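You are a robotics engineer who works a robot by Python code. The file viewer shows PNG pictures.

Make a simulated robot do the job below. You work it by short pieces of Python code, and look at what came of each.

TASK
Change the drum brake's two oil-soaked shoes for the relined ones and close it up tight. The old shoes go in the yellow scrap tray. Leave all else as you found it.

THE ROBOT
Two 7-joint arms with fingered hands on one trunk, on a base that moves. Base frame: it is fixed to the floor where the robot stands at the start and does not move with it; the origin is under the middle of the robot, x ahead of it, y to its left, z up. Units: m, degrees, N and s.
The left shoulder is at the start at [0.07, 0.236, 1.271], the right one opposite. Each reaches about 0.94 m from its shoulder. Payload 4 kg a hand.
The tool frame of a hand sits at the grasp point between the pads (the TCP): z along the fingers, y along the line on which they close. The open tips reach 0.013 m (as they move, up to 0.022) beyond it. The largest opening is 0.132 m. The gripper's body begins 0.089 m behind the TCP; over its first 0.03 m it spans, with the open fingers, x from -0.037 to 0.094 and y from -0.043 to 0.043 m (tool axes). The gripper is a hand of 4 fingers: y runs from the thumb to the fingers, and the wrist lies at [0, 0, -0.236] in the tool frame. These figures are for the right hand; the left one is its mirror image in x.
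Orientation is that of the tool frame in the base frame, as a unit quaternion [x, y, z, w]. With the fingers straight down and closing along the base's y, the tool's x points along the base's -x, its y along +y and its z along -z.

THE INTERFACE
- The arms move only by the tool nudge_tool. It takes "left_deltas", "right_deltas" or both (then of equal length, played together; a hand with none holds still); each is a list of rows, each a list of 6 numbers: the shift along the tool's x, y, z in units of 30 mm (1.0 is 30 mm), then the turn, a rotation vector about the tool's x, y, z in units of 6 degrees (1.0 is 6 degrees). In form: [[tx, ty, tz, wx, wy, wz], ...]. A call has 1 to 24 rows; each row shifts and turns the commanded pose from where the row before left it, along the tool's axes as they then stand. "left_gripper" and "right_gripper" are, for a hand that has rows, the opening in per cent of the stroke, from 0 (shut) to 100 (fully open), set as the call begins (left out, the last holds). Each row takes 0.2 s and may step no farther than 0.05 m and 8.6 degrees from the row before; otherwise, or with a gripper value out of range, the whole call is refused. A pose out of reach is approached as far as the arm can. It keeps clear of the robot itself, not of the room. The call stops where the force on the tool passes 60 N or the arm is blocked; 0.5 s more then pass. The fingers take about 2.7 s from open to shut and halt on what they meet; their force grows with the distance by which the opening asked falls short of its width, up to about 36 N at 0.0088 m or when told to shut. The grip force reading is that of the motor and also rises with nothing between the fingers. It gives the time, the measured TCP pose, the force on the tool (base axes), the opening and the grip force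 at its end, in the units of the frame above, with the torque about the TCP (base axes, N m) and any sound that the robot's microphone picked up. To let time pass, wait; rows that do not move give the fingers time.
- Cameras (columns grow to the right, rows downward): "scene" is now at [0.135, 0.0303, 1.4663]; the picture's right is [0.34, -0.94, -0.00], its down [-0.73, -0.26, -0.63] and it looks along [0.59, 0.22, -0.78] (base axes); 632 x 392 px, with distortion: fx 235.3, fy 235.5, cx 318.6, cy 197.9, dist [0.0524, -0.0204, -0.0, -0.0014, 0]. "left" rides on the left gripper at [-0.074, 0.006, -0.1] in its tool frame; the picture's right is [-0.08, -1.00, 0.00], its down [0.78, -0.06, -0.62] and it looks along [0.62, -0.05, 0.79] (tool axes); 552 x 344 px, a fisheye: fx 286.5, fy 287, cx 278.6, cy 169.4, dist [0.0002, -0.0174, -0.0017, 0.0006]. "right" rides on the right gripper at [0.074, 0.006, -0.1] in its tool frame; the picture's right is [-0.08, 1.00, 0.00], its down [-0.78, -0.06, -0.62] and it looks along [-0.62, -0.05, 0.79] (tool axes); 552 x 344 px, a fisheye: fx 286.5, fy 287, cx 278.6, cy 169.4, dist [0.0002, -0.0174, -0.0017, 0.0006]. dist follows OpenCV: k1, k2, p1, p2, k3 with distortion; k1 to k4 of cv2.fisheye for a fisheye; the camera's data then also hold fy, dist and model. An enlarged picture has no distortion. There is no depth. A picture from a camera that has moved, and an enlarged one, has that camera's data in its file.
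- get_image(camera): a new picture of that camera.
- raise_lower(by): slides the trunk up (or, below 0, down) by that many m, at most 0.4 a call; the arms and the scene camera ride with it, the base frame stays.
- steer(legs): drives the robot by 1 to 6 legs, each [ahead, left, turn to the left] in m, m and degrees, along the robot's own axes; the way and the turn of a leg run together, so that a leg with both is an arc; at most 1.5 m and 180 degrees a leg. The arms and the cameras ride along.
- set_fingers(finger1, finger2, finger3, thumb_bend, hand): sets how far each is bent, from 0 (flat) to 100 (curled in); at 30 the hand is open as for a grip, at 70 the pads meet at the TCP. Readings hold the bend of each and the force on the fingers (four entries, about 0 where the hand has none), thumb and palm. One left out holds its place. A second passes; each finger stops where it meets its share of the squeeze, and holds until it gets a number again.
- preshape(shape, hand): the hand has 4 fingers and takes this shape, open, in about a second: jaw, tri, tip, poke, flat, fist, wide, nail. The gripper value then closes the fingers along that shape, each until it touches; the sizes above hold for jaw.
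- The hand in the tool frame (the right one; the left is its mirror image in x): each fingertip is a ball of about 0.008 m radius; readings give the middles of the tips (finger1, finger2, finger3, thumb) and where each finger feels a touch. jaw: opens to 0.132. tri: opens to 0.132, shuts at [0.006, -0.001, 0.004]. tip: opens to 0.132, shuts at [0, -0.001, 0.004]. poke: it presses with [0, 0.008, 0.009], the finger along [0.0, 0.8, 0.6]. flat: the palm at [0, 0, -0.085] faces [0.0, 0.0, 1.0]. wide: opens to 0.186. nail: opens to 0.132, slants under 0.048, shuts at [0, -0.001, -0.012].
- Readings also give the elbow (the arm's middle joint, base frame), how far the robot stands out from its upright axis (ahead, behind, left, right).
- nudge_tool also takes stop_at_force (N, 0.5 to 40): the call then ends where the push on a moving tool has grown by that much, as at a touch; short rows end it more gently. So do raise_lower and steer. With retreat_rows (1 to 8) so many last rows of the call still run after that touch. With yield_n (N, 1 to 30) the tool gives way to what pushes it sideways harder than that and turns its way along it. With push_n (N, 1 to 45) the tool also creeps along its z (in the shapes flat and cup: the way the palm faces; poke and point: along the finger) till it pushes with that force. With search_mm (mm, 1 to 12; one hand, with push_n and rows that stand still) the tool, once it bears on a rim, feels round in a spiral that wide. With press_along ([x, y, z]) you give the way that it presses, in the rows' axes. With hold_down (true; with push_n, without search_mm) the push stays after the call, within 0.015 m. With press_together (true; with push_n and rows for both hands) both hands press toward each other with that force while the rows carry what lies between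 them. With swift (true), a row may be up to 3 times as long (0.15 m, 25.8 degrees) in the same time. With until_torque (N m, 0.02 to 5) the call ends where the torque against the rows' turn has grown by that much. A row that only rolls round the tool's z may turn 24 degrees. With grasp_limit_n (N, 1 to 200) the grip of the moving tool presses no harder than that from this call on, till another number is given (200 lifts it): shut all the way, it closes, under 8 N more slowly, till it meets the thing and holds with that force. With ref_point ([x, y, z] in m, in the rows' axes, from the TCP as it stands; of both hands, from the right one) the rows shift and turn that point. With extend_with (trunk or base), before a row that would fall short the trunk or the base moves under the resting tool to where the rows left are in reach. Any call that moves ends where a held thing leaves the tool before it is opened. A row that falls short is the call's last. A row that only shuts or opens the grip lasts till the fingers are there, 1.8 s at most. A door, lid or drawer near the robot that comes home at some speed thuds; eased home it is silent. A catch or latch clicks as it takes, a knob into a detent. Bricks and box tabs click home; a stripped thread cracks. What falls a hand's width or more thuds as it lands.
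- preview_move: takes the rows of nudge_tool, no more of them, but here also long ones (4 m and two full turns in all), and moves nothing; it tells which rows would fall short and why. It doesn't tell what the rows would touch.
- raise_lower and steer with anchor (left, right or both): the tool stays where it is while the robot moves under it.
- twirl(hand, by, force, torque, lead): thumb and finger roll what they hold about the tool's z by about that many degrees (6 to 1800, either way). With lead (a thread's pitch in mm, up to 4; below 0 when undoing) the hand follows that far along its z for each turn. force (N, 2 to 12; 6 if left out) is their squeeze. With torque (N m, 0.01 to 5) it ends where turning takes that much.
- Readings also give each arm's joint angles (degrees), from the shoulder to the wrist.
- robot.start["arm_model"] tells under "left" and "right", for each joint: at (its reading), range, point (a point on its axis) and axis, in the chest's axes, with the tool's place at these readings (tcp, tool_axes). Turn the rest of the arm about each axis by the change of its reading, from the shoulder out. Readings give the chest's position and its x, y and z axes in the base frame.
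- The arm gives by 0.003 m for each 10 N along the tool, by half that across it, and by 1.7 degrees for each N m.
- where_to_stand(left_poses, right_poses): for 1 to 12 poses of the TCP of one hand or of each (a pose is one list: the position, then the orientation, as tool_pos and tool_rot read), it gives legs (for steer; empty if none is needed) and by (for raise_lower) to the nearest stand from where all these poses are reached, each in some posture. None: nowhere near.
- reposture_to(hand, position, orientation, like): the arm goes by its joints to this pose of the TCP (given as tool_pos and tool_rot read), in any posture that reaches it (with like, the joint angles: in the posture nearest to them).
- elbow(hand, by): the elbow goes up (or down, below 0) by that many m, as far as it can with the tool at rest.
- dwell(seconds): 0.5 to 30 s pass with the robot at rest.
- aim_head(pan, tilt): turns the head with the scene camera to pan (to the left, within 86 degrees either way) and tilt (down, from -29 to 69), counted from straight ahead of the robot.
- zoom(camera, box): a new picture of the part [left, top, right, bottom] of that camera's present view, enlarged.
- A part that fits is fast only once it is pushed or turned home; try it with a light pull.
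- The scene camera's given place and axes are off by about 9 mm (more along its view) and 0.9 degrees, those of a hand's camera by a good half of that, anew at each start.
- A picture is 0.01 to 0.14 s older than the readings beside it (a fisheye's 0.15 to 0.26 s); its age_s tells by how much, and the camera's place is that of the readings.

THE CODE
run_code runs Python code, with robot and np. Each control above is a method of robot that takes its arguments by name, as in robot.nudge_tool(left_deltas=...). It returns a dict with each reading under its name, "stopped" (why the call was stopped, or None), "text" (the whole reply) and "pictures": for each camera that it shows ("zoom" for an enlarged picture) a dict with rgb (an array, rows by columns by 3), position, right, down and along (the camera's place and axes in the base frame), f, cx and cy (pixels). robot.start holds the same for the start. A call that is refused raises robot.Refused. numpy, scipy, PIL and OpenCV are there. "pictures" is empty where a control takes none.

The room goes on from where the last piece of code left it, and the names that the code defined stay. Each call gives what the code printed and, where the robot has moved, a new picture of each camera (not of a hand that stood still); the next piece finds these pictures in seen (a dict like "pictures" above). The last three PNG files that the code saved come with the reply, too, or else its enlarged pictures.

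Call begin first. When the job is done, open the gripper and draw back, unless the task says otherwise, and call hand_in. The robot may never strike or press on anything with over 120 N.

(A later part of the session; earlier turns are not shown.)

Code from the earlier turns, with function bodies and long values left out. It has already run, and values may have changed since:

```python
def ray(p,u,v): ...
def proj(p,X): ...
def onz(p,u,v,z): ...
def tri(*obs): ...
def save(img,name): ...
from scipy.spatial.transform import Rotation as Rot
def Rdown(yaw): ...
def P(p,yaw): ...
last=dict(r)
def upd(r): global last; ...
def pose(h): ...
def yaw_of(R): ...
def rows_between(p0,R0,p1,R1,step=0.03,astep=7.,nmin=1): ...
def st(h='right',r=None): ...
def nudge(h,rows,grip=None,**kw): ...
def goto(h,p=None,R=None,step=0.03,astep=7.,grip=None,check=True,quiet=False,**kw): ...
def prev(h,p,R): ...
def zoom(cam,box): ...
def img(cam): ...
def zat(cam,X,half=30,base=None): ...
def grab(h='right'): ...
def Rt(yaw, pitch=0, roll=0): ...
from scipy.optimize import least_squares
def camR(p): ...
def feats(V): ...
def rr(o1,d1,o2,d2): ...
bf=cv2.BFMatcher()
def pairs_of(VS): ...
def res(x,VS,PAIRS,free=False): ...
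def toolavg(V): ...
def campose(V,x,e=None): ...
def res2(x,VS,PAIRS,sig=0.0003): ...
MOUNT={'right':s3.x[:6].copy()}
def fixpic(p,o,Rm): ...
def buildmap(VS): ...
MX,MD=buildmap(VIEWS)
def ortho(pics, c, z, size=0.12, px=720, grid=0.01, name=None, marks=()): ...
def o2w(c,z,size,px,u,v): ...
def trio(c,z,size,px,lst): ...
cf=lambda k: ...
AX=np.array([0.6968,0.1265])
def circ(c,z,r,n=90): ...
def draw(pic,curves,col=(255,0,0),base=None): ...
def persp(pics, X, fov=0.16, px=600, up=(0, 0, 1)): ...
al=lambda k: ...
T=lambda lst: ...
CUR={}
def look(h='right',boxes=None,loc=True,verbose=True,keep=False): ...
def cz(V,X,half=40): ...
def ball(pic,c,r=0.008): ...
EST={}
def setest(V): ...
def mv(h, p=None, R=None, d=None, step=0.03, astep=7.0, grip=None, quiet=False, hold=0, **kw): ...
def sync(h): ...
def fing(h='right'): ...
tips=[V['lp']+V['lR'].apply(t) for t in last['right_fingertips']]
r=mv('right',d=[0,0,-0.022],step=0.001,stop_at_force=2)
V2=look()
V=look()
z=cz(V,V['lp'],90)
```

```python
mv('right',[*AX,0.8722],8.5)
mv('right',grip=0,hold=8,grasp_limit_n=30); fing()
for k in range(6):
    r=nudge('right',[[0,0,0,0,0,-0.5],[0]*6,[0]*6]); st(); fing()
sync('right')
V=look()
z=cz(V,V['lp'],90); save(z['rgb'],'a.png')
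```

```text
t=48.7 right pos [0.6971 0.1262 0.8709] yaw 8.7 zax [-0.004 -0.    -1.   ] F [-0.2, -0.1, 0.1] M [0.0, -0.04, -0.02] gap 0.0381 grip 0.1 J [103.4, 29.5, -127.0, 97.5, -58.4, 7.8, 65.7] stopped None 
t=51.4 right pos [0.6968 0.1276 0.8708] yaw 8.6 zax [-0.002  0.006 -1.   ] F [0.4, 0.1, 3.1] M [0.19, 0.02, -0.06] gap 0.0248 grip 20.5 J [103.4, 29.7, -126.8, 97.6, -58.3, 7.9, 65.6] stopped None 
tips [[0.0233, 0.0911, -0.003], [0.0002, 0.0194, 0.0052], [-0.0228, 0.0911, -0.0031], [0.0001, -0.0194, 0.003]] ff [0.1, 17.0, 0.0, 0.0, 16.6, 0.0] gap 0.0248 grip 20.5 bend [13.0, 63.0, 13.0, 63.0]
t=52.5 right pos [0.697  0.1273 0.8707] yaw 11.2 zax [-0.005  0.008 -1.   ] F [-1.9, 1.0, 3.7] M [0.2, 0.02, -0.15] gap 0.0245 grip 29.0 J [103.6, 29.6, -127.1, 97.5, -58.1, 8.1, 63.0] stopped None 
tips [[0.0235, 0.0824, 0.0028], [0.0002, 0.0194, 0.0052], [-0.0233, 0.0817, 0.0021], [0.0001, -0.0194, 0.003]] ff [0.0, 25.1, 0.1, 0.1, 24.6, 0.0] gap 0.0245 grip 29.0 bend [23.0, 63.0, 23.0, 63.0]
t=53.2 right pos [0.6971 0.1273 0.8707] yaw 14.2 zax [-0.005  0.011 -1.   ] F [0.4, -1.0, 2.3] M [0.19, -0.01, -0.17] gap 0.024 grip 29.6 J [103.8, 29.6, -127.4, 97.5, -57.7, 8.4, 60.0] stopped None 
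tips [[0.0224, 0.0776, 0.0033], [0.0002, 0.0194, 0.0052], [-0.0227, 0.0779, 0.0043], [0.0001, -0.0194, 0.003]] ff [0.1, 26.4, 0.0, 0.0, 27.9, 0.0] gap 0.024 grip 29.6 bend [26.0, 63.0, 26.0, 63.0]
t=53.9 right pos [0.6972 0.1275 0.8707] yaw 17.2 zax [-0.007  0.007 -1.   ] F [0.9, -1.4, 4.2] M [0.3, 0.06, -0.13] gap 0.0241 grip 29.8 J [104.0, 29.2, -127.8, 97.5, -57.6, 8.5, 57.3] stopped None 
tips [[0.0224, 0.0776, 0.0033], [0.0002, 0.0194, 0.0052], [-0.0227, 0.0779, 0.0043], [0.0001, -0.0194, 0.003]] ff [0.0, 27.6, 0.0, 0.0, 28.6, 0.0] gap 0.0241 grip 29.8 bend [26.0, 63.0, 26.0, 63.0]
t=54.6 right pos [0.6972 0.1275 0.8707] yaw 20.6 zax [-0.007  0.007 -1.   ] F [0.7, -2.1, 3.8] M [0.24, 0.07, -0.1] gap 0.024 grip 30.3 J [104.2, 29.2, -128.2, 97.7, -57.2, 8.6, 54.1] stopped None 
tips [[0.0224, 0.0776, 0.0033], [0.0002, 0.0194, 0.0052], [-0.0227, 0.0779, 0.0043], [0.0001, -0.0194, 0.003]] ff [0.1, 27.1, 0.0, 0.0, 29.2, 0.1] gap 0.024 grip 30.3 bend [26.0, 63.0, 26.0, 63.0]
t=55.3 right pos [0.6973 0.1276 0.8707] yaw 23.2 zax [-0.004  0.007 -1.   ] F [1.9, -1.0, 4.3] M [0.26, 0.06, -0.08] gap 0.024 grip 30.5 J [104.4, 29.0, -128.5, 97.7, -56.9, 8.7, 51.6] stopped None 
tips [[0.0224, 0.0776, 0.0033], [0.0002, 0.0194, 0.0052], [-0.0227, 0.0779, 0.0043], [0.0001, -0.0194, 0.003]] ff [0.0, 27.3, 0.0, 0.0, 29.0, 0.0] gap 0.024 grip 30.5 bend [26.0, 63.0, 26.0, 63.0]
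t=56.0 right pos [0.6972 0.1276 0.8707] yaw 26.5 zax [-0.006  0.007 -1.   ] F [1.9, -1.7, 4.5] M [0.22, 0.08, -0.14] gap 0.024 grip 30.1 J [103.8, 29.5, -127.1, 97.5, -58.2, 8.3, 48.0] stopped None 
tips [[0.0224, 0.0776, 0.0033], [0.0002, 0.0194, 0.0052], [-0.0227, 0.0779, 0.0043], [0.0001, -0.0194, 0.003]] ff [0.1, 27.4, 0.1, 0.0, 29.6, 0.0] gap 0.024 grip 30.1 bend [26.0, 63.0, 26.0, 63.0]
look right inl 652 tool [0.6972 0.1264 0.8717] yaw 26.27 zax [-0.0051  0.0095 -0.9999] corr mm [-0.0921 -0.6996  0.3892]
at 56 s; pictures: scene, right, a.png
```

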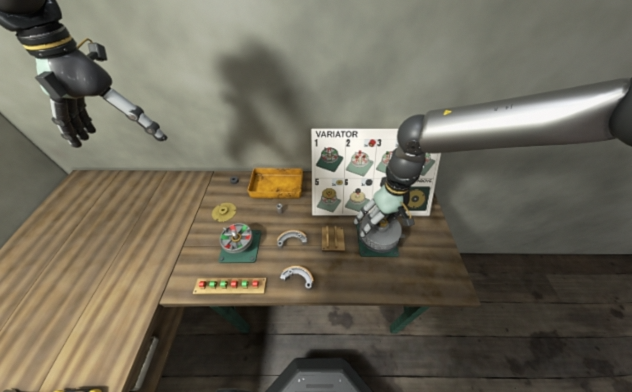

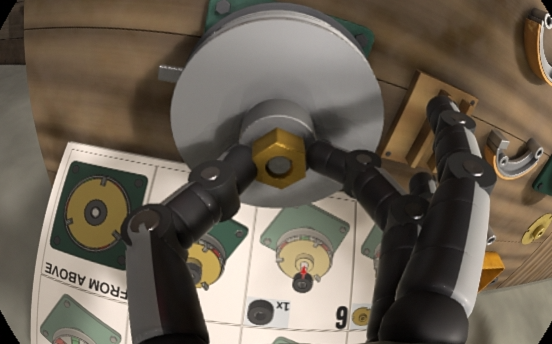

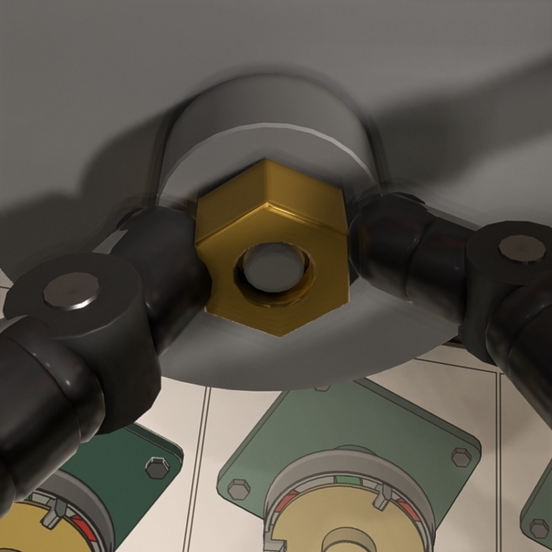

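```python
setest(V)
rows=[[0,0,-0.002*12/360/0.03,0,0,-2.0]]*15+[[0]*6]*2
r=nudge('right',rows,until_torque=0.6); st(); fing(); print(r['text'][-400:])
sync('right')
V=look()
z=cz(V,V['lp'],70); save(draw(z,[circ(AX,0.858,0.02),circ(AX,0.872,0.01355)]),'a.png')
```

```text
t=59.5 right pos [0.6972 0.1275 0.8712] yaw -153.2 zax [ 0.003 -0.005 -1.   ] F [2.0, 1.9, 0.6] M [-0.29, -0.16, -0.09] gap 0.0232 grip 29.7 J [105.3, 28.5, -128.9, 98.3, -57.4, 8.5, -131.0] stopped None 
tips [[0.0224, 0.0776, 0.0033], [0.0002, 0.0194, 0.0052], [-0.0227, 0.0779, 0.0043], [-0.0005, -0.018, 0.0019]] ff [0.0, 27.8, 0.0, 0.0, 25.8, 0.0] gap 0.0232 grip 29.7 bend [26.0, 63.0, 26.0, 64.0]
-131.0]
right_elbow: [0.5681, -0.0875, 1.3335]
right joints allow a turn about the tool's z of: [310.0, -40.0]
trunk travel left (down, up): [-0.752, 0.188]
robot x, y, heading: [0.1387, 0.2385, 8.0]
stands out: [0.641, 0.288, 0.499, 0.461]
chest position: [0.1441, 0.2399, 1.2686]
chest axes: [[0.9904, 0.1381, -0.0042], [-0.1381, 0.9904, -0.0006], [0.0041, 0.0012, 1.0]]
head pan, tilt: [0.0, 52.1]
look right inl 0 tool [0.6969 0.1273 0.8714] yaw -153.13 zax [ 0.0019 -0.0059 -1.    ] corr mm [0. 0. 0.]
at 60 s; pictures: scene, right, a.png
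```

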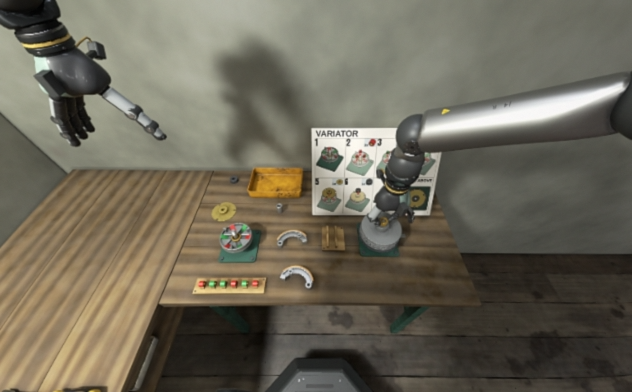

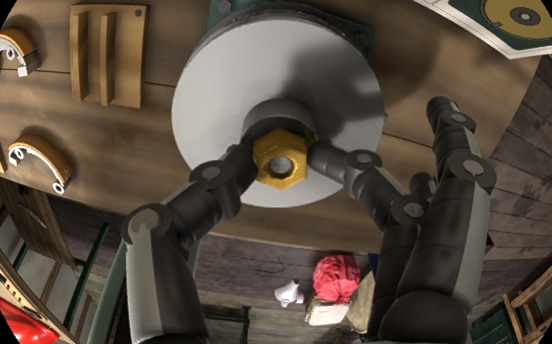

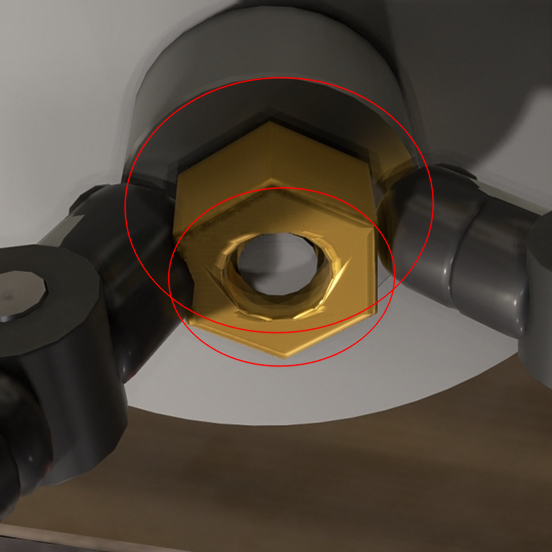

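```python
nudge('right',[[0]*6]*6,grip=32); fing()
nudge('right',[[0,0,0,0,0,3.0]]*10); st()
sync('right'); V=look(); setest(V)
def nutview(V,zt,name='a.png'):
    z=cz(V,[*AX,zt-0.005],45); save(draw(z,[circ(AX,0.858,0.02),circ(AX,zt,0.01355)]),name); return z
z=nutview(V,0.872)
```

```text
tips [[0.0236, 0.0986, -0.0081], [-0.0004, 0.0296, 0.005], [-0.0231, 0.0988, -0.0091], [0.0003, -0.0315, 0.0029]] ff [0.0, 0.1, 0.0, 0.0, 0.0, 0.0] gap 0.0432 grip 0.1 bend [5.0, 57.0, 4.0, 57.0]
t=64.3 right pos [0.6966 0.1277 0.8707] yaw 26.3 zax [-0.005  0.005 -1.   ] F [-0.2, 0.7, -0.2] M [-0.06, -0.01, -0.01] gap 0.0432 grip 0.1 J [93.1, 33.9, -110.6, 95.2, -70.7, 1.1, 42.5] stopped None 
look right inl 637 tool [0.6957 0.128  0.872 ] yaw 26.91 zax [-0.0036 -0.002  -1.    ] corr mm [-1.5342  1.2142  0.4665]
at 64 s; pictures: scene, right, a.png
```

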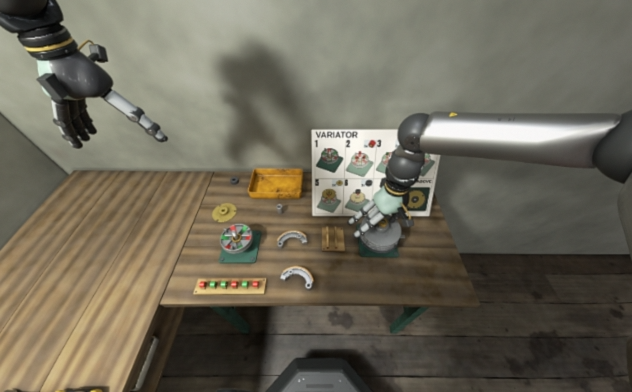

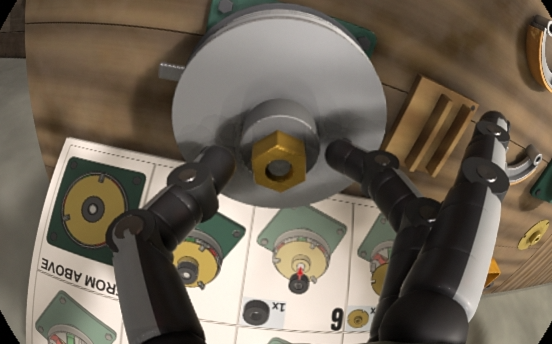

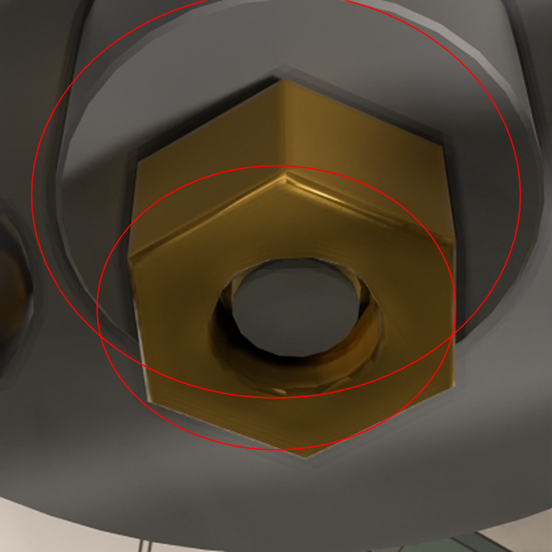

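```python
_look=look
def look(h='right',wait=0.6,**kw):
    if wait: upd(robot.dwell(seconds=wait))
    return _look(h,**kw)
V=look(); setest(V); nutview(V,0.873,'a.png')
mv('right',[*AX,0.873],26.5)
r=upd(robot.twirl(hand='right',by=-360,force=6,lead=-2.0)); st(); fing(); print(r['text'][-500:])
V=look(); setest(V); nutview(V,0.875,'b.png')
```

```text
look right inl 700 tool [0.6963 0.1273 0.8721] yaw 26.57 zax [-0.003   0.0039 -1.    ] corr mm [-1.0752  0.5408  0.4436]
t=65.5 right pos [0.6984 0.1257 0.8731] yaw 26.6 zax [-0.001  0.004 -1.   ] F [-0.1, 0.3, 0.1] M [-0.02, -0.01, 0.01] gap 0.0432 grip 0.2 J [93.2, 34.0, -110.5, 95.2, -70.8, 1.0, 42.3] stopped None 
t=67.7 right pos [0.6981 0.126  0.8729] yaw 26.6 zax [-0.003  0.005 -1.   ] F [-0.1, 0.5, -1.3] M [0.03, 0.03, -0.02] gap 0.0235 grip 6.2 J [93.1, 34.0, -110.5, 95.1, -70.8, 1.1, 42.2] stopped the grip shut on nothing 
tips [[0.0221, 0.0867, 0.0005], [-0.0004, 0.0197, 0.0049], [-0.0228, 0.0898, -0.0021], [-0.0003, -0.0199, 0.0032]] ff [0.0, 4.6, 0.0, 0.0, 4.1, 0.1] gap 0.0235 grip 6.2 bend [15.0, 63.0, 15.0, 63.0]
.0193, 0.0144], -, [-0.0008, -0.0118, 0.0033]]
right_joint angles: [93.1, 34.0, -110.5, 95.1, -70.8, 1.1, 42.2]
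right_elbow: [0.5657, -0.1129, 1.281]
trunk travel left (down, up): [-0.754, 0.186]
robot x, y, heading: [0.1387, 0.2385, 8.0]
stands out: [0.64, 0.288, 0.5, 0.484]
chest position: [0.1455, 0.2417, 1.2734]
chest axes: [[0.9904, 0.1381, -0.0037], [-0.1381, 0.9904, -0.0005], [0.0036, 0.001, 1.0]]
head pan, tilt: [0.0, 52.1]
fingers rolled: 0.0
strokes: 0
stopped: the grip shut on nothing
look right inl 643 tool [0.6974 0.1267 0.8729] yaw 26.63 zax [-0.0056  0.0079 -1.    ] corr mm [-0.2457  0.7296 -0.0098]
at 68 s; pictures: scene, right, a.png, b.png
```

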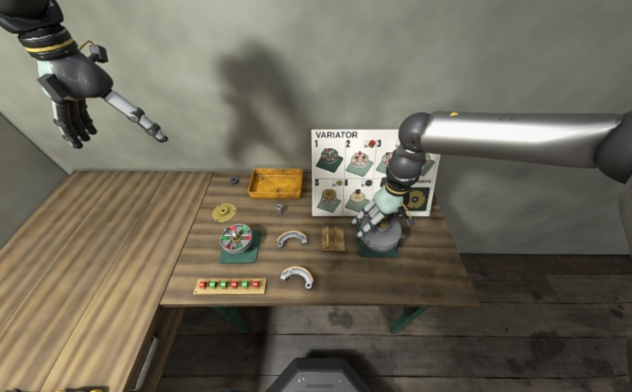

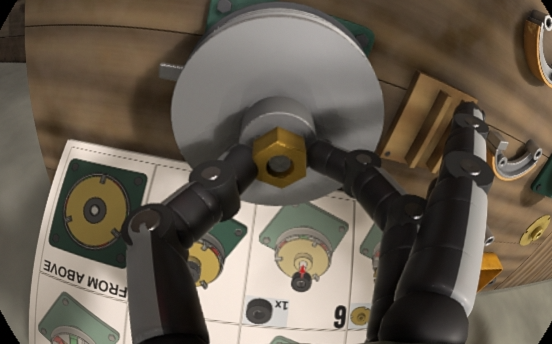

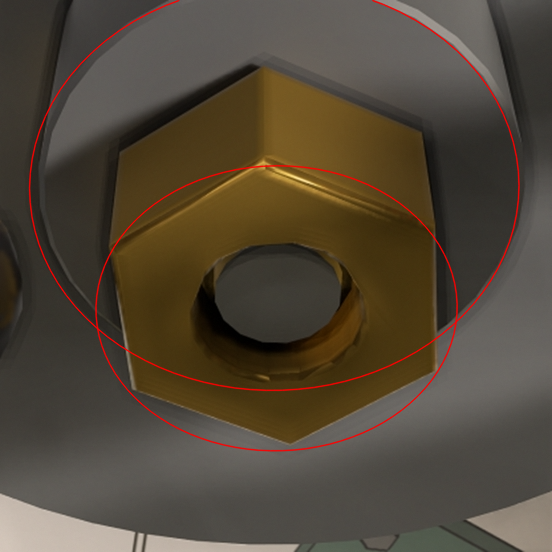

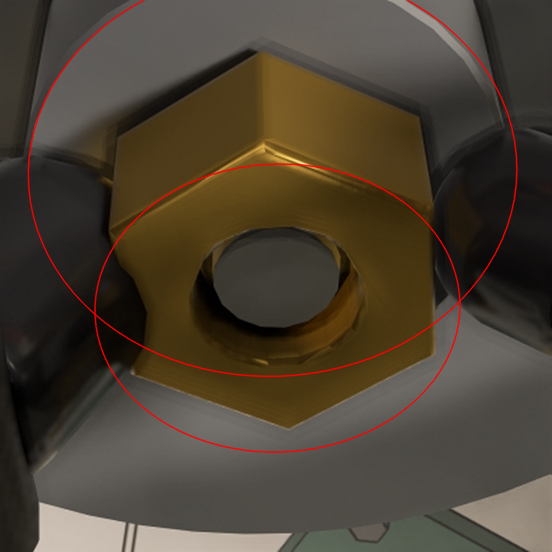

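```python
r=upd(robot.twirl(hand='right',by=-360,force=7,lead=-2.0)); st(); fing(); print(r['text'][-200:])
V=look(); setest(V); nutview(V,0.875,'b.png')
```

```text
t=70.7 right pos [0.6981 0.1259 0.8732] yaw 26.6 zax [ 0.002 -0.001 -1.   ] F [-1.1, 0.1, -0.1] M [0.07, 0.07, 0.01] gap 0.0227 grip 7.3 J [93.2, 33.9, -110.6, 95.4, -70.9, 0.6, 42.6] stopped the grip shut on nothing 
tips [[0.0231, 0.0873, -0.0002], [-0.0004, 0.0197, 0.0049], [-0.0239, 0.0855, 0.0013], [-0.0002, -0.0187, 0.0029]] ff [0.0, 6.1, 0.0, 0.0, 6.2, 0.0] gap 0.0227 grip 7.3 bend [16.0, 63.0, 18.0, 64.0]
5, 0.2415, 1.2734]
chest axes: [[0.9904, 0.138, -0.0037], [-0.138, 0.9904, -0.0004], [0.0036, 0.0009, 1.0]]
head pan, tilt: [0.0, 52.1]
fingers rolled: 0.0
strokes: 0
stopped: the grip shut on nothing
look right inl 638 tool [0.6973 0.1269 0.8733] yaw 26.66 zax [ 0.0006  0.0027 -1.    ] corr mm [-0.6391  0.1554  0.3131]
at 71 s; pictures: scene, b.png
```

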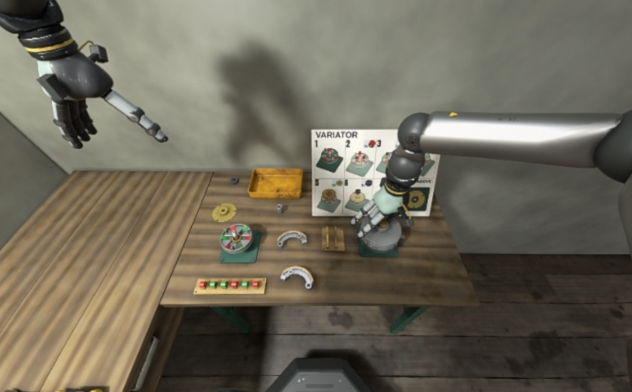

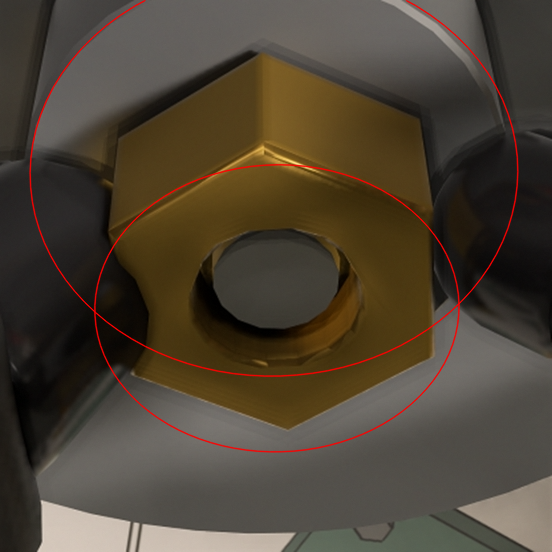

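```python
print([k for k in last.keys() if k.startswith('right')]); 
def touches(h='right'):
    print({k:v for k,v in last.items() if k.startswith(h) and 'touch' in k})
touches()
mv('right',grip=24,hold=4)
mv('right',[*AX,0.8748],26.5)
r=upd(robot.twirl(hand='right',by=-360,force=7,lead=-2.0)); st(); fing(); touches(); print(r['text'][-120:])
V=look(); setest(V); nutview(V,0.875,'b.png')
```

```text
['right_tool_pos', 'right_tool_rot', 'right_wrist_force', 'right_mean force', 'right_moment', 'right_finger_gap', 'right_grip_force', 'right_shape', 'right_bend', 'right_finger forces', 'right_fingertips', 'right_touch', 'right_joint angles', 'right_elbow']
{'right_touch': [None, [0.0021, 0.0187, 0.0137], None, [-0.0001, -0.0127, 0.0042]]}
t=73.1 right pos [0.6984 0.1261 0.8733] yaw 26.6 zax [ 0.006 -0.001 -1.   ] F [0.1, -0.7, 0.1] M [0.01, 0.03, 0.03] gap 0.0325 grip 0.1 J [93.3, 33.8, -110.6, 95.5, -71.0, 0.5, 42.7] stopped None 
t=73.6 right pos [0.698  0.1253 0.875 ] yaw 26.6 zax [ 0.006 -0.001 -1.   ] F [1.0, 0.6, 0.1] M [0.0, -0.01, 0.0] gap 0.0325 grip 0.1 J [93.4, 34.0, -110.5, 95.8, -71.1, 0.5, 42.8] stopped None 
t=98.1 right pos [0.6968 0.1263 0.8763] yaw -153.4 zax [ 0.001 -0.004 -1.   ] F [0.3, -0.1, 0.2] M [-0.01, -0.01, 0.0] gap 0.0288 grip 0.0 J [101.0, 30.8, -122.1, 97.2, -62.8, 5.8, -133.4] stopped None 
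tips [[0.0229, 0.103, -0.0111], [0.0003, 0.0233, 0.0062], [-0.0233, 0.1026, -0.0136], [0.0001, -0.0251, 0.0037]] ff [0.1, 0.0, 0.1, 0.0, 0.1, 0.0] gap 0.0288 grip 0.0 bend [1.0, 61.0, 0.0, 61.0]
{}
-0.0038], [-0.138, 0.9904, -0.0005], [0.0037, 0.001, 1.0]]
head pan, tilt: [0.0, 52.1]
fingers rolled: -360.0
strokes: 3
look right inl 0 tool [0.697  0.127  0.8764] yaw -153.41 zax [ 0.0024 -0.0041 -1.    ] corr mm [0. 0. 0.]
at 99 s; pictures: scene, right, b.png
```

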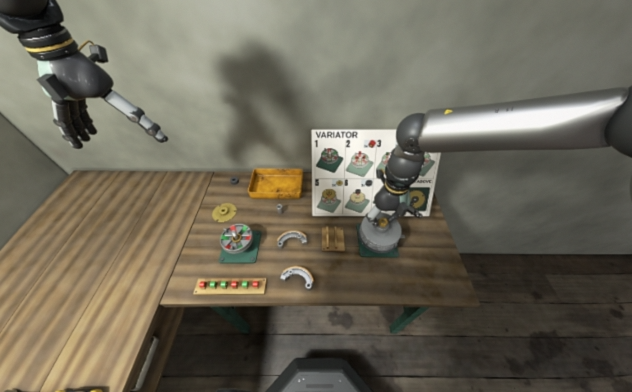

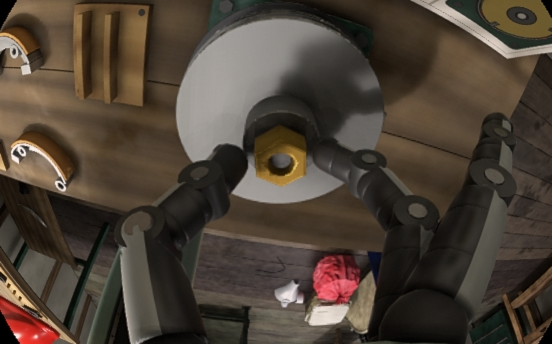

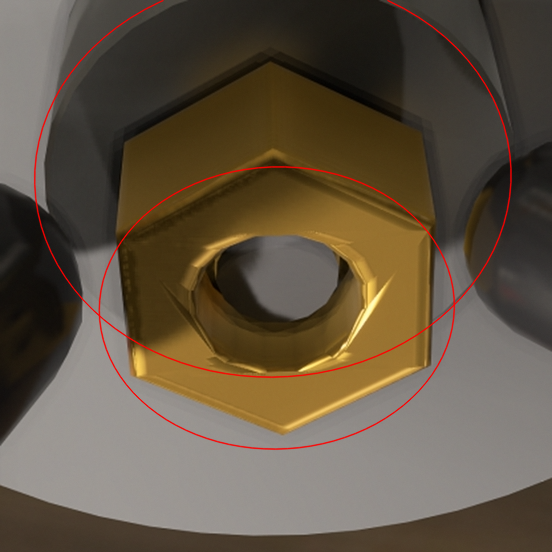

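```python
nudge('right',[[0]*6]*3,grip=32)
nudge('right',[[0,0,0,0,0,3.0]]*10); st()
V=look(); setest(V)
z=cz(V,[*AX,0.87],45)
save(np.hstack([ortho(z,AX,zt,0.04,400,0.005,marks=[(*AX,0.0138),(*AX,0.0065)]) for zt in (0.873,0.8745,0.876)]),'a.png')
```

```text
t=102.4 right pos [0.6961 0.1272 0.8768] yaw 26.6 zax [ 0.002 -0.008 -1.   ] F [-0.1, -0.8, 0.2] M [-0.02, 0.0, 0.02] gap 0.0408 grip 0.1 J [92.5, 34.0, -108.9, 95.5, -72.6, -0.1, 42.5] stopped None 
look right inl 818 tool [0.6967 0.1267 0.8764] yaw 26.60 zax [ 0.0006 -0.006  -1.    ] corr mm [ 0.0251  0.1581 -0.6154]
at 103 s; pictures: scene, right, a.png
```

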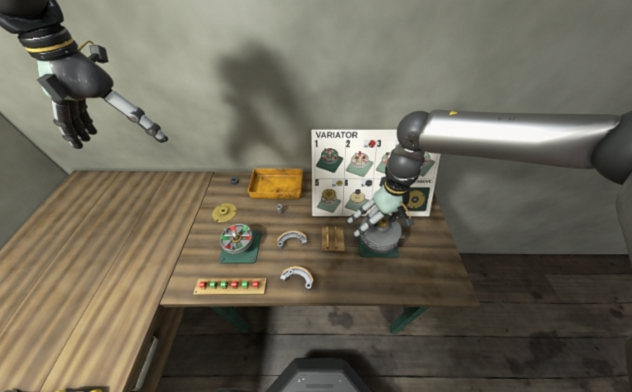

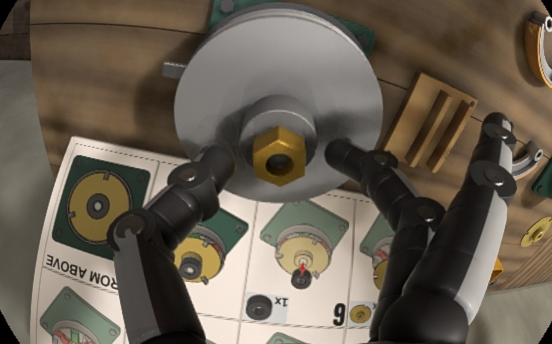

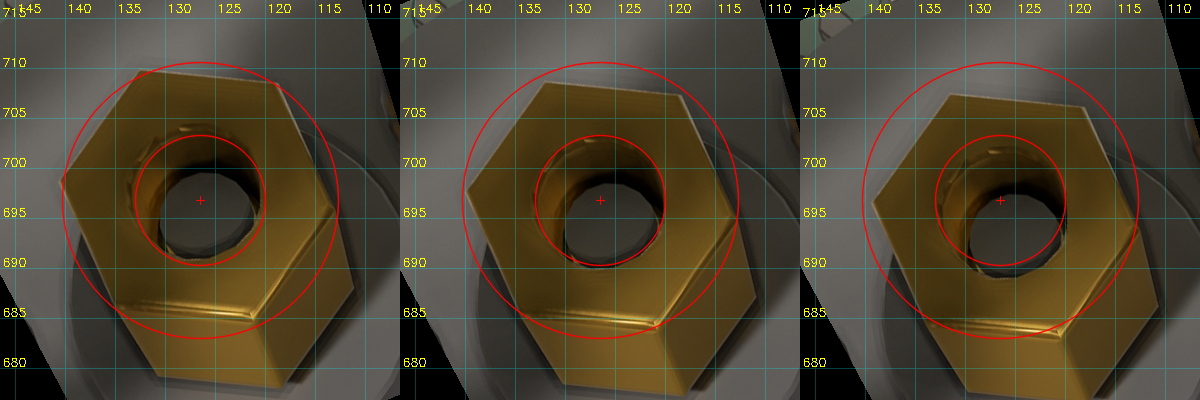

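```python
mv('right',[*AX,0.8745],26.5)
r=upd(robot.twirl(hand='right',by=-720,force=8,lead=-1.5)); st(); fing(); touches(); print(r['text'][-120:])
V=look(); setest(V)
z=cz(V,[*AX,0.87],45)
save(np.hstack([ortho(z,AX,zt,0.04,400,0.005,marks=[(*AX,0.0138),(*AX,0.0065)]) for zt in (0.875,0.877,0.879)]),'a.png')
```

```text
t=103.7 right pos [0.6976 0.1262 0.8735] yaw 26.6 zax [ 0.  0. -1.] F [0.2, -0.4, 0.4] M [-0.01, -0.02, 0.03] gap 0.0408 grip 0.0 J [92.2, 34.3, -108.8, 95.3, -72.2, 0.2, 42.0] stopped None 
t=154.4 right pos [0.6968 0.127  0.8754] yaw -153.4 zax [-0.01  -0.002 -1.   ] F [-0.2, -0.8, 0.0] M [-0.02, -0.02, -0.02] gap 0.027 grip 0.1 J [92.6, 34.2, -107.7, 95.1, -73.9, 1.0, -138.0] stopped None 
tips [[0.0225, 0.1029, -0.0126], [-0.0004, 0.022, 0.005], [-0.0237, 0.1015, -0.0113], [0.0002, -0.0237, 0.0046]] ff [0.1, 0.1, 0.1, 0.0, 0.0, 0.0] gap 0.027 grip 0.1 bend [0.0, 61.0, 1.0, 62.0]
{}
-0.0037], [-0.138, 0.9904, -0.0005], [0.0036, 0.001, 1.0]]
head pan, tilt: [0.0, 52.1]
fingers rolled: -720.0
strokes: 5
look right inl 0 tool [0.6972 0.1287 0.8764] yaw -153.32 zax [-0.0097 -0.0024 -0.9999] corr mm [0. 0. 0.]
at 155 s; pictures: scene, right, a.png
```

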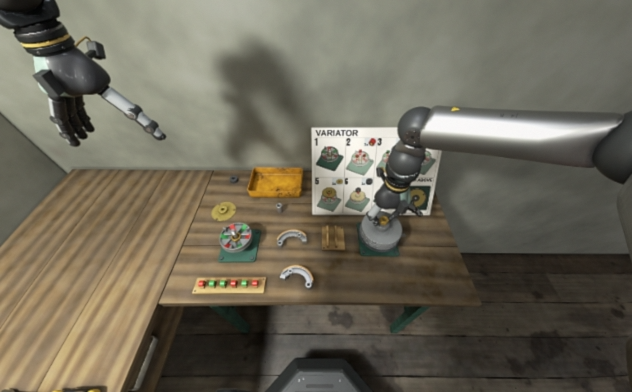

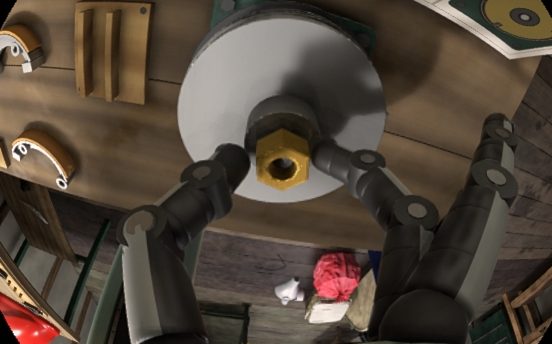

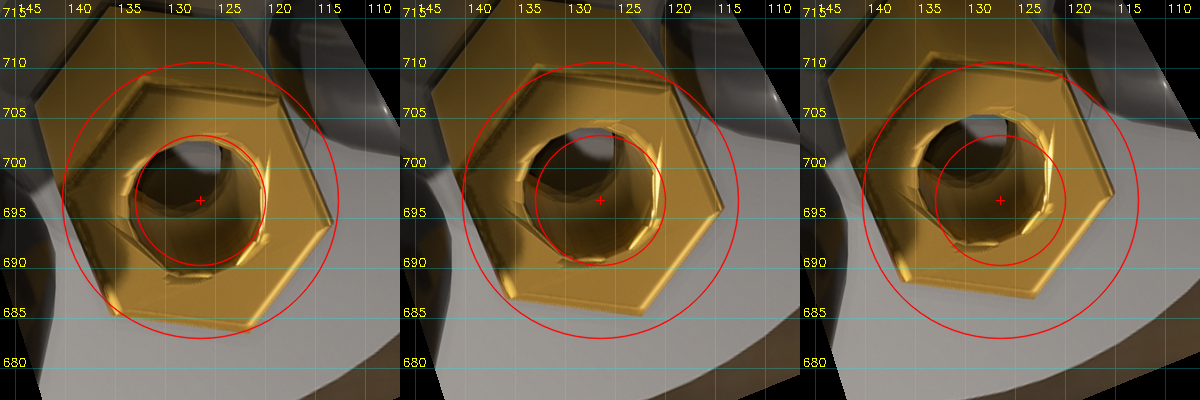

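```python
turns=3.55
for k in range(3):
    r=upd(robot.twirl(hand='right',by=-360,force=8,lead=-1.5)); st(); fing(); touches(); print(r['text'][-120:])
    turns+=-r.get('fingers rolled',0)/360
    if r['stopped']: break
print(turns)
V=look(); setest(V)
z=cz(V,[*AX,0.87],60); save(z['rgb'],'a.png')
```

```text
t=172.0 right pos [0.6958 0.1257 0.8813] yaw -123.4 zax [-0.016 -0.009 -1.   ] F [0.4, 0.1, -1.4] M [-0.01, 0.05, -0.01] gap 0.0198 grip 8.4 J [96.7, 33.0, -112.9, 95.9, -71.0, 4.2, -166.4] stopped it has come off its thread and is still held 
tips [[0.0226, 0.0873, 0.0005], [0.0, 0.0182, 0.0062], [-0.0232, 0.0803, 0.0025], [0.0, -0.019, 0.0034]] ff [0.0, 8.0, 0.0, 0.0, 7.9, 0.0] gap 0.0198 grip 8.4 bend [17.0, 64.0, 24.0, 64.0]
{'right_touch': [None, [-0.0005, 0.0132, 0.0047], None, [0.0002, -0.011, 0.0023]]}
.0]]
head pan, tilt: [0.0, 52.1]
fingers rolled: -210.0
strokes: 2
stopped: it has come off its thread and is still held
4.133333333333333
look right inl 0 tool [0.6962 0.1267 0.8811] yaw -123.35 zax [-0.0171 -0.0097 -0.9998] corr mm [0. 0. 0.]
at 173 s; pictures: scene, right, a.png
```

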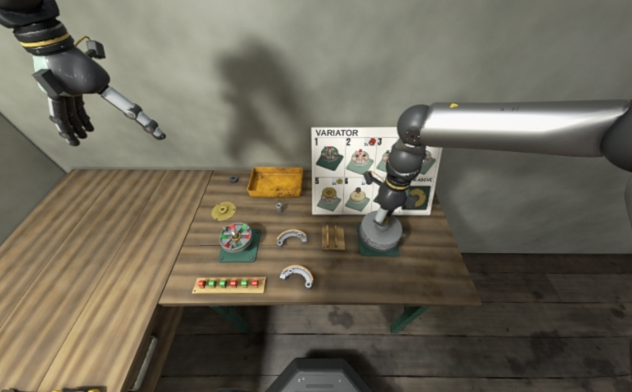

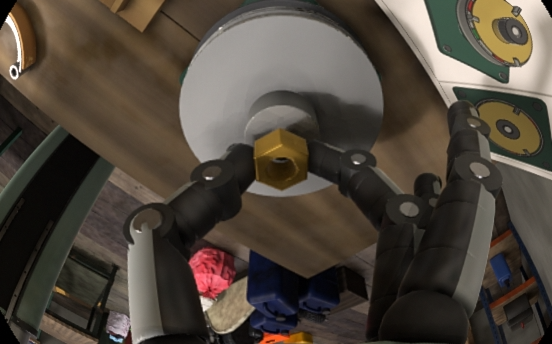

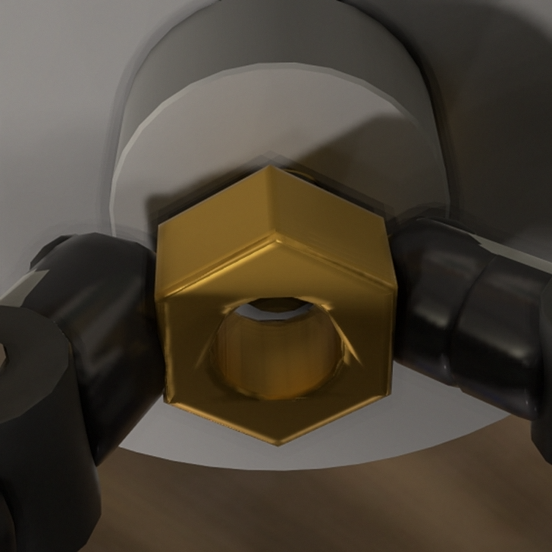

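```python
mv('right',d=[0,0,0.015],step=0.003,grip=0,grasp_limit_n=12,stop_at_force=5); fing()
mv('right',d=[0,0,0.025],step=0.01)
# turn back the short way through yaw 180 -> 26 (positive about tool z)
nudge('right',[[0,0,0,0,0,(236.6-8.5)/6/20]]*20); st(); fing()
V=look(); setest(V)
z=cz(V,V['lp']+[0,0,-0.02],70); save(z['rgb'],'a.png')
```

```text
t=174.2 right pos [0.6981 0.1269 0.8965] yaw -123.4 zax [-0.016 -0.009 -1.   ] F [0.0, -0.4, 0.0] M [0.02, -0.04, -0.01] gap 0.0193 grip 11.8 J [101.0, 32.5, -115.9, 97.2, -69.7, 7.3, -164.9] stopped None 
tips [[0.0232, 0.0771, 0.0046], [0.0002, 0.0175, 0.005], [-0.0233, 0.0791, 0.0044], [-0.0003, -0.0191, 0.0038]] ff [0.1, 12.3, 0.0, 0.0, 12.3, 0.0] gap 0.0193 grip 11.8 bend [27.0, 64.0, 26.0, 64.0]
t=175.1 right pos [0.6969 0.1247 0.9218] yaw -123.4 zax [-0.016 -0.009 -1.   ] F [1.3, 0.1, 0.6] M [0.0, -0.02, 0.02] gap 0.0193 grip 11.7 J [105.5, 32.0, -119.0, 99.0, -68.3, 10.3, -163.3] stopped None 
t=179.6 right pos [0.6966 0.1267 0.9211] yaw 8.6 zax [-0.015 -0.013 -1.   ] F [0.2, 0.0, -0.5] M [-0.01, 0.01, 0.01] gap 0.0191 grip 12.2 J [102.9, 32.8, -115.1, 98.5, -71.4, 8.6, 63.9] stopped None 
tips [[0.0225, 0.078, 0.0038], [0.0002, 0.0175, 0.005], [-0.0233, 0.0791, 0.0044], [0.0001, -0.0193, 0.0032]] ff [0.1, 11.7, 0.0, 0.1, 11.8, 0.1] gap 0.0191 grip 12.2 bend [27.0, 64.0, 26.0, 64.0]
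look right inl 905 tool [0.696  0.1269 0.9221] yaw 8.36 zax [-0.0156 -0.0099 -0.9998] corr mm [-0.2359 -0.4565 -0.213 ]
at 180 s; pictures: scene, right, a.png
```

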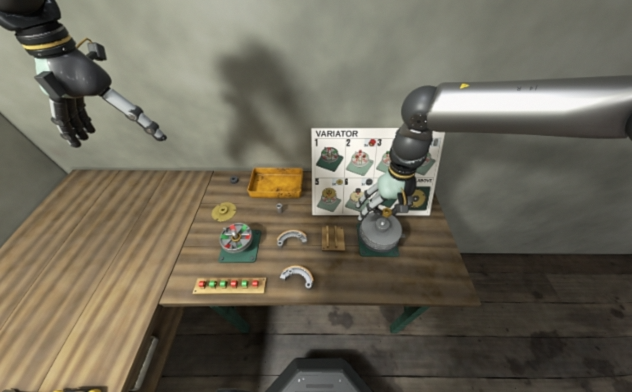

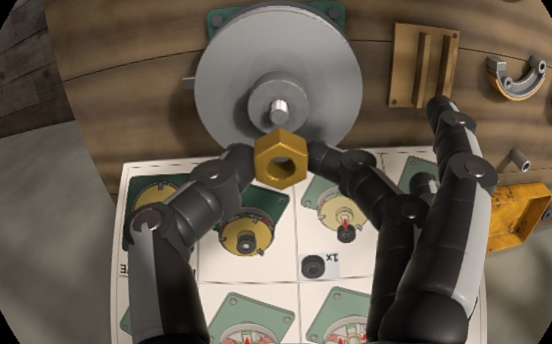

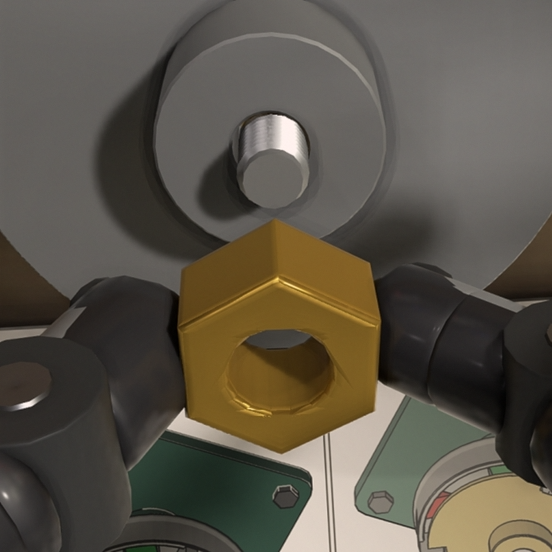

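```python
NUTP=np.array([0.56,0.17])
prev('right',[*NUTP,0.77],8.5)
mv('right',[*NUTP,0.92],8.5)
mv('right',[*NUTP,0.785],8.5,step=0.02)
V=look(); setest(V)
r=mv('right',[*NUTP,0.763],8.5,step=0.0012,stop_at_force=2.5); fing(); touches()
```

```text
every row is in reach
right fingertips at the last pose, as now bent (base frame): [[0.527, 0.244, 0.765], [0.559, 0.187, 0.764], [0.572, 0.251, 0.765], [0.564, 0.151, 0.766]]
t=181.7 right pos [0.5627 0.1707 0.9166] yaw 8.9 zax [-0.004 -0.    -1.   ] F [0.2, -0.2, -0.1] M [-0.05, -0.01, -0.01] gap 0.0191 grip 11.9 J [102.0, 31.6, -111.7, 124.1, -71.7, 0.2, 89.6] stopped None 
t=184.1 right pos [0.5619 0.1712 0.7839] yaw 8.8 zax [ 0.002 -0.002 -1.   ] F [-0.3, 0.1, -0.9] M [0.01, -0.01, 0.01] gap 0.0191 grip 12.2 J [86.7, 27.5, -119.9, 111.7, -61.4, -14.2, 80.6] stopped None 
look right inl 6 tool [0.5619 0.1713 0.7843] yaw 8.89 zax [ 0.0022 -0.0011 -1.    ] corr mm [0.1146 0.2284 0.1719]
t=187.5 right pos [0.5603 0.1713 0.774 ] yaw 8.4 zax [ 0.    -0.004 -1.   ] F [0.0, -0.3, -0.9] M [0.04, -0.01, 0.02] gap 0.019 grip 12.0 J [85.4, 27.3, -120.2, 110.7, -60.8, -14.9, 80.3] stopped stopped in row 11 (right hand): the force on the tool changed by as much as was asked; the commanded pose now lies on the row's line, as far along as the tool got 
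tips [[0.0225, 0.078, 0.0038], [0.0006, 0.018, 0.0055], [-0.0233, 0.0791, 0.0044], [-0.0001, -0.0175, 0.0028]] ff [0.0, 11.9, 0.1, 0.0, 12.1, 0.0] gap 0.019 grip 12.0 bend [27.0, 64.0, 26.0, 64.0]
{'right_touch': [None, [0.0004, 0.0112, 0.0044], None, [0.0, -0.0128, 0.0037]]}
at 187 s; pictures: scene, right, 355_zoom.png, 356_zoom.png, 357_zoom.png
```

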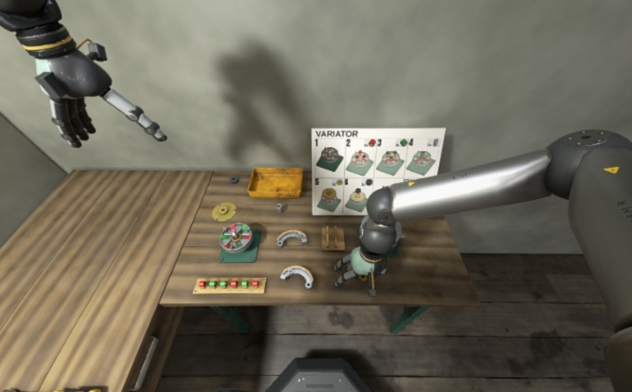

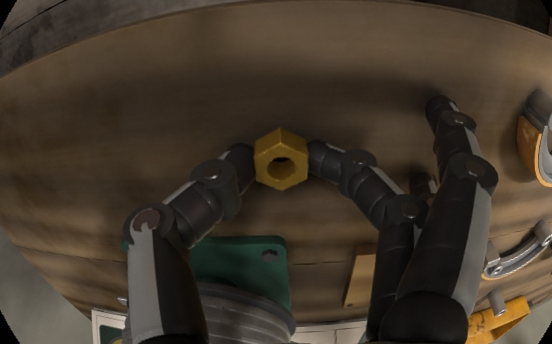

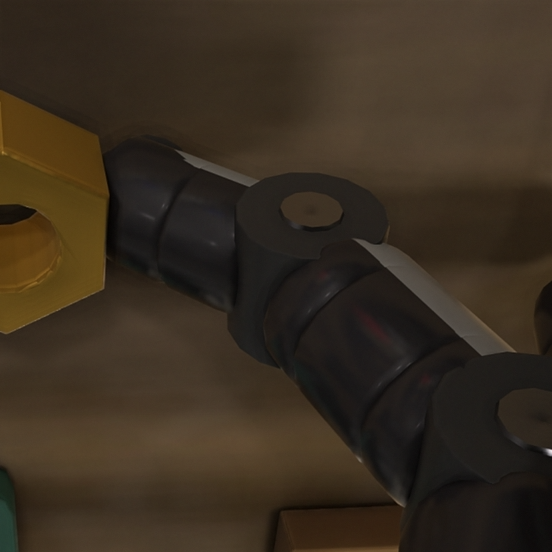

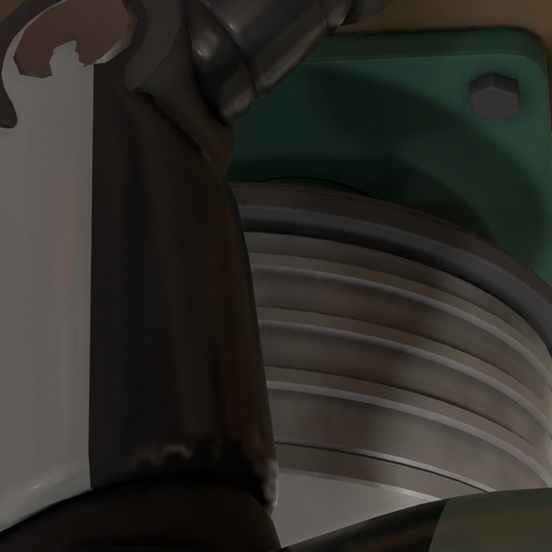

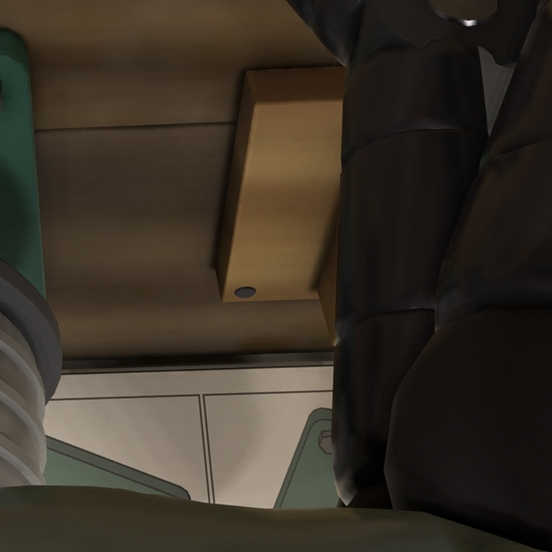

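```python
def tiny(): save(np.zeros((4,4,3)),'t.png')
mv('right',d=[0,0,-0.0012]); 
mv('right',grip=28,hold=6); fing()
mv('right',d=[0,0,0.03],step=0.01)
mv('right',[*NUTP,0.93],8.5)
mv('right',[*AX,0.93],8.5)
upd(robot.preshape(shape='jaw',hand='right'))
mv('right',grip=55,hold=6); fing()
V=look(); setest(V)
ortho(V['all'],AX,0.858,0.06,500,0.005,marks=[(*AX,0.02)],name='a.png');
```

```text
t=187.7 right pos [0.5603 0.1713 0.7738] yaw 8.4 zax [ 0.    -0.002 -1.   ] F [-0.1, 0.2, 2.2] M [-0.08, -0.01, 0.03] gap 0.019 grip 11.8 J [85.4, 27.4, -120.2, 110.7, -60.7, -15.0, 80.2] stopped None 
t=190.6 right pos [0.5602 0.171  0.7739] yaw 8.4 zax [ 0.    -0.004 -1.   ] F [-0.1, -0.4, 2.1] M [-0.03, 0.03, 0.0] gap 0.0378 grip 0.1 J [85.4, 27.4, -120.2, 110.7, -60.8, -15.0, 80.2] stopped None 
tips [[0.0223, 0.1034, -0.0116], [0.0004, 0.0268, 0.0046], [-0.0234, 0.1031, -0.0121], [0.0, -0.0281, 0.0038]] ff [0.0, 0.6, 0.1, 0.0, 1.0, 0.0] gap 0.0378 grip 0.1 bend [1.0, 58.0, 0.0, 59.0]
t=191.8 right pos [0.56   0.1691 0.8033] yaw 8.4 zax [ 0.002 -0.002 -1.   ] F [-0.2, -0.2, 0.0] M [0.0, -0.01, -0.03] gap 0.0366 grip 0.1 J [88.2, 28.7, -118.4, 114.1, -63.6, -13.1, 82.4] stopped None 
t=193.3 right pos [0.5616 0.1681 0.9303] yaw 8.3 zax [-0.     0.006 -1.   ] F [-1.0, -0.1, -0.3] M [-0.02, 0.01, 0.0] gap 0.0366 grip 0.0 J [105.3, 32.2, -113.4, 125.6, -69.9, 1.7, 90.8] stopped None 
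t=194.9 right pos [0.6977 0.1237 0.9306] yaw 8.3 zax [-0.003  0.008 -1.   ] F [0.1, -0.3, -0.2] M [0.03, 0.0, 0.0] gap 0.0366 grip 0.2 J [105.2, 34.0, -117.1, 100.0, -69.1, 9.3, 64.4] stopped None 
t=198.8 right pos [0.698  0.1238 0.9305] yaw 8.3 zax [-0.002  0.006 -1.   ] F [-1.0, 0.5, 0.3] M [-0.01, 0.01, 0.01] gap 0.0718 grip 0.1 J [105.2, 34.0, -117.2, 100.1, -69.1, 9.2, 64.5] stopped None 
tips [[0.0228, 0.0436, 0.0058], [0.0001, 0.0436, 0.0049], [-0.023, 0.0439, 0.0053], [0.0004, -0.0457, 0.0037]] ff [0.0, 0.0, 0.1, 0.0, 0.1, 0.0] gap 0.0718 grip 0.1 bend [48.0, 48.0, 48.0, 48.0]
look right inl 1148 tool [0.6975 0.1242 0.9305] yaw 8.31 zax [-0.001   0.0075 -1.    ] corr mm [-0.6254  0.2204  0.0239]
at 199 s; pictures: scene, right, a.png
```

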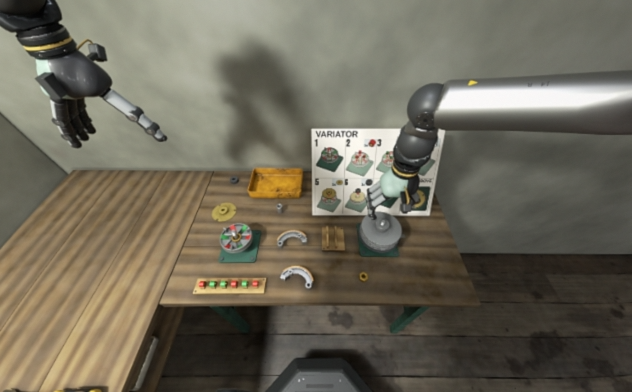

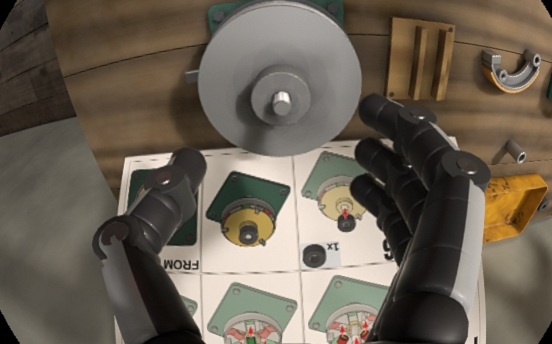

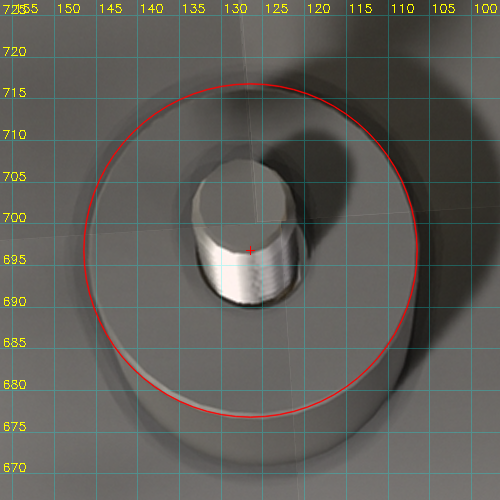

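```python
mv('right',[*AX,0.875],8.5,step=0.015)
V=look(); setest(V)
mv('right',[*AX,0.8555],8.5,step=0.003,stop_at_force=4)
mv('right',grip=0,hold=12,grasp_limit_n=25); fing(); touches()
upd(robot.dwell(seconds=1.0)); st(); fing(); touches(); tiny()
```

```text
t=200.8 right pos [0.6957 0.1267 0.8727] yaw 8.8 zax [-0.004 -0.002 -1.   ] F [0.1, -0.2, 0.4] M [0.0, 0.0, 0.0] gap 0.0718 grip 0.1 J [99.7, 31.4, -120.1, 96.9, -64.4, 5.2, 63.7] stopped None 
look right inl 742 tool [0.6957 0.1275 0.8735] yaw 8.87 zax [-0.0038 -0.0036 -1.    ] corr mm [ 0.1065  0.3331 -0.0773]
t=203.1 right pos [0.6977 0.1264 0.8558] yaw 8.4 zax [ 0.004 -0.004 -1.   ] F [0.1, -0.5, 0.7] M [-0.01, 0.01, -0.01] gap 0.0718 grip 0.2 J [97.7, 31.2, -120.6, 95.6, -63.0, 3.6, 63.3] stopped None 
t=207.2 right pos [0.6975 0.1265 0.8549] yaw 8.4 zax [ 0.004 -0.002 -1.   ] F [-2.5, 2.4, -0.3] M [0.06, 0.04, -0.02] gap 0.0243 grip 24.9 J [97.6, 31.2, -120.6, 95.6, -62.9, 3.6, 63.2] stopped None 
tips [[0.023, 0.0093, 0.0068], [-0.0007, 0.0252, 0.0048], [-0.0228, 0.01, 0.0049], [-0.0005, -0.0249, 0.0039]] ff [11.0, 8.0, 8.7, 0.0, 22.3, 0.1] gap 0.0243 grip 24.9 bend [69.0, 59.0, 69.0, 60.0]
{'right_touch': [[0.0181, 0.0087, 0.0064], [0.0006, 0.0201, 0.0048], [-0.0182, 0.0082, 0.0049], [0.0002, -0.0189, 0.0032]]}
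t=208.2 right pos [0.6975 0.1265 0.8549] yaw 8.4 zax [ 0.004 -0.002 -1.   ] F [-2.6, 1.0, 0.2] M [0.03, 0.02, 0.02] gap 0.0243 grip 24.7 J [97.6, 31.2, -120.6, 95.6, -62.9, 3.6, 63.2] stopped None 
tips [[0.023, 0.0093, 0.0068], [-0.0007, 0.0252, 0.0048], [-0.0228, 0.01, 0.0049], [-0.0005, -0.0249, 0.0039]] ff [10.9, 8.1, 8.7, 0.0, 22.2, 0.1] gap 0.0243 grip 24.7 bend [69.0, 59.0, 69.0, 60.0]
{'right_touch': [[0.0177, 0.0074, 0.0068], [-0.0002, 0.0199, 0.0049], [-0.0177, 0.0081, 0.0049], [0.0008, -0.0191, 0.0025]]}
at 208 s; pictures: scene, right
```

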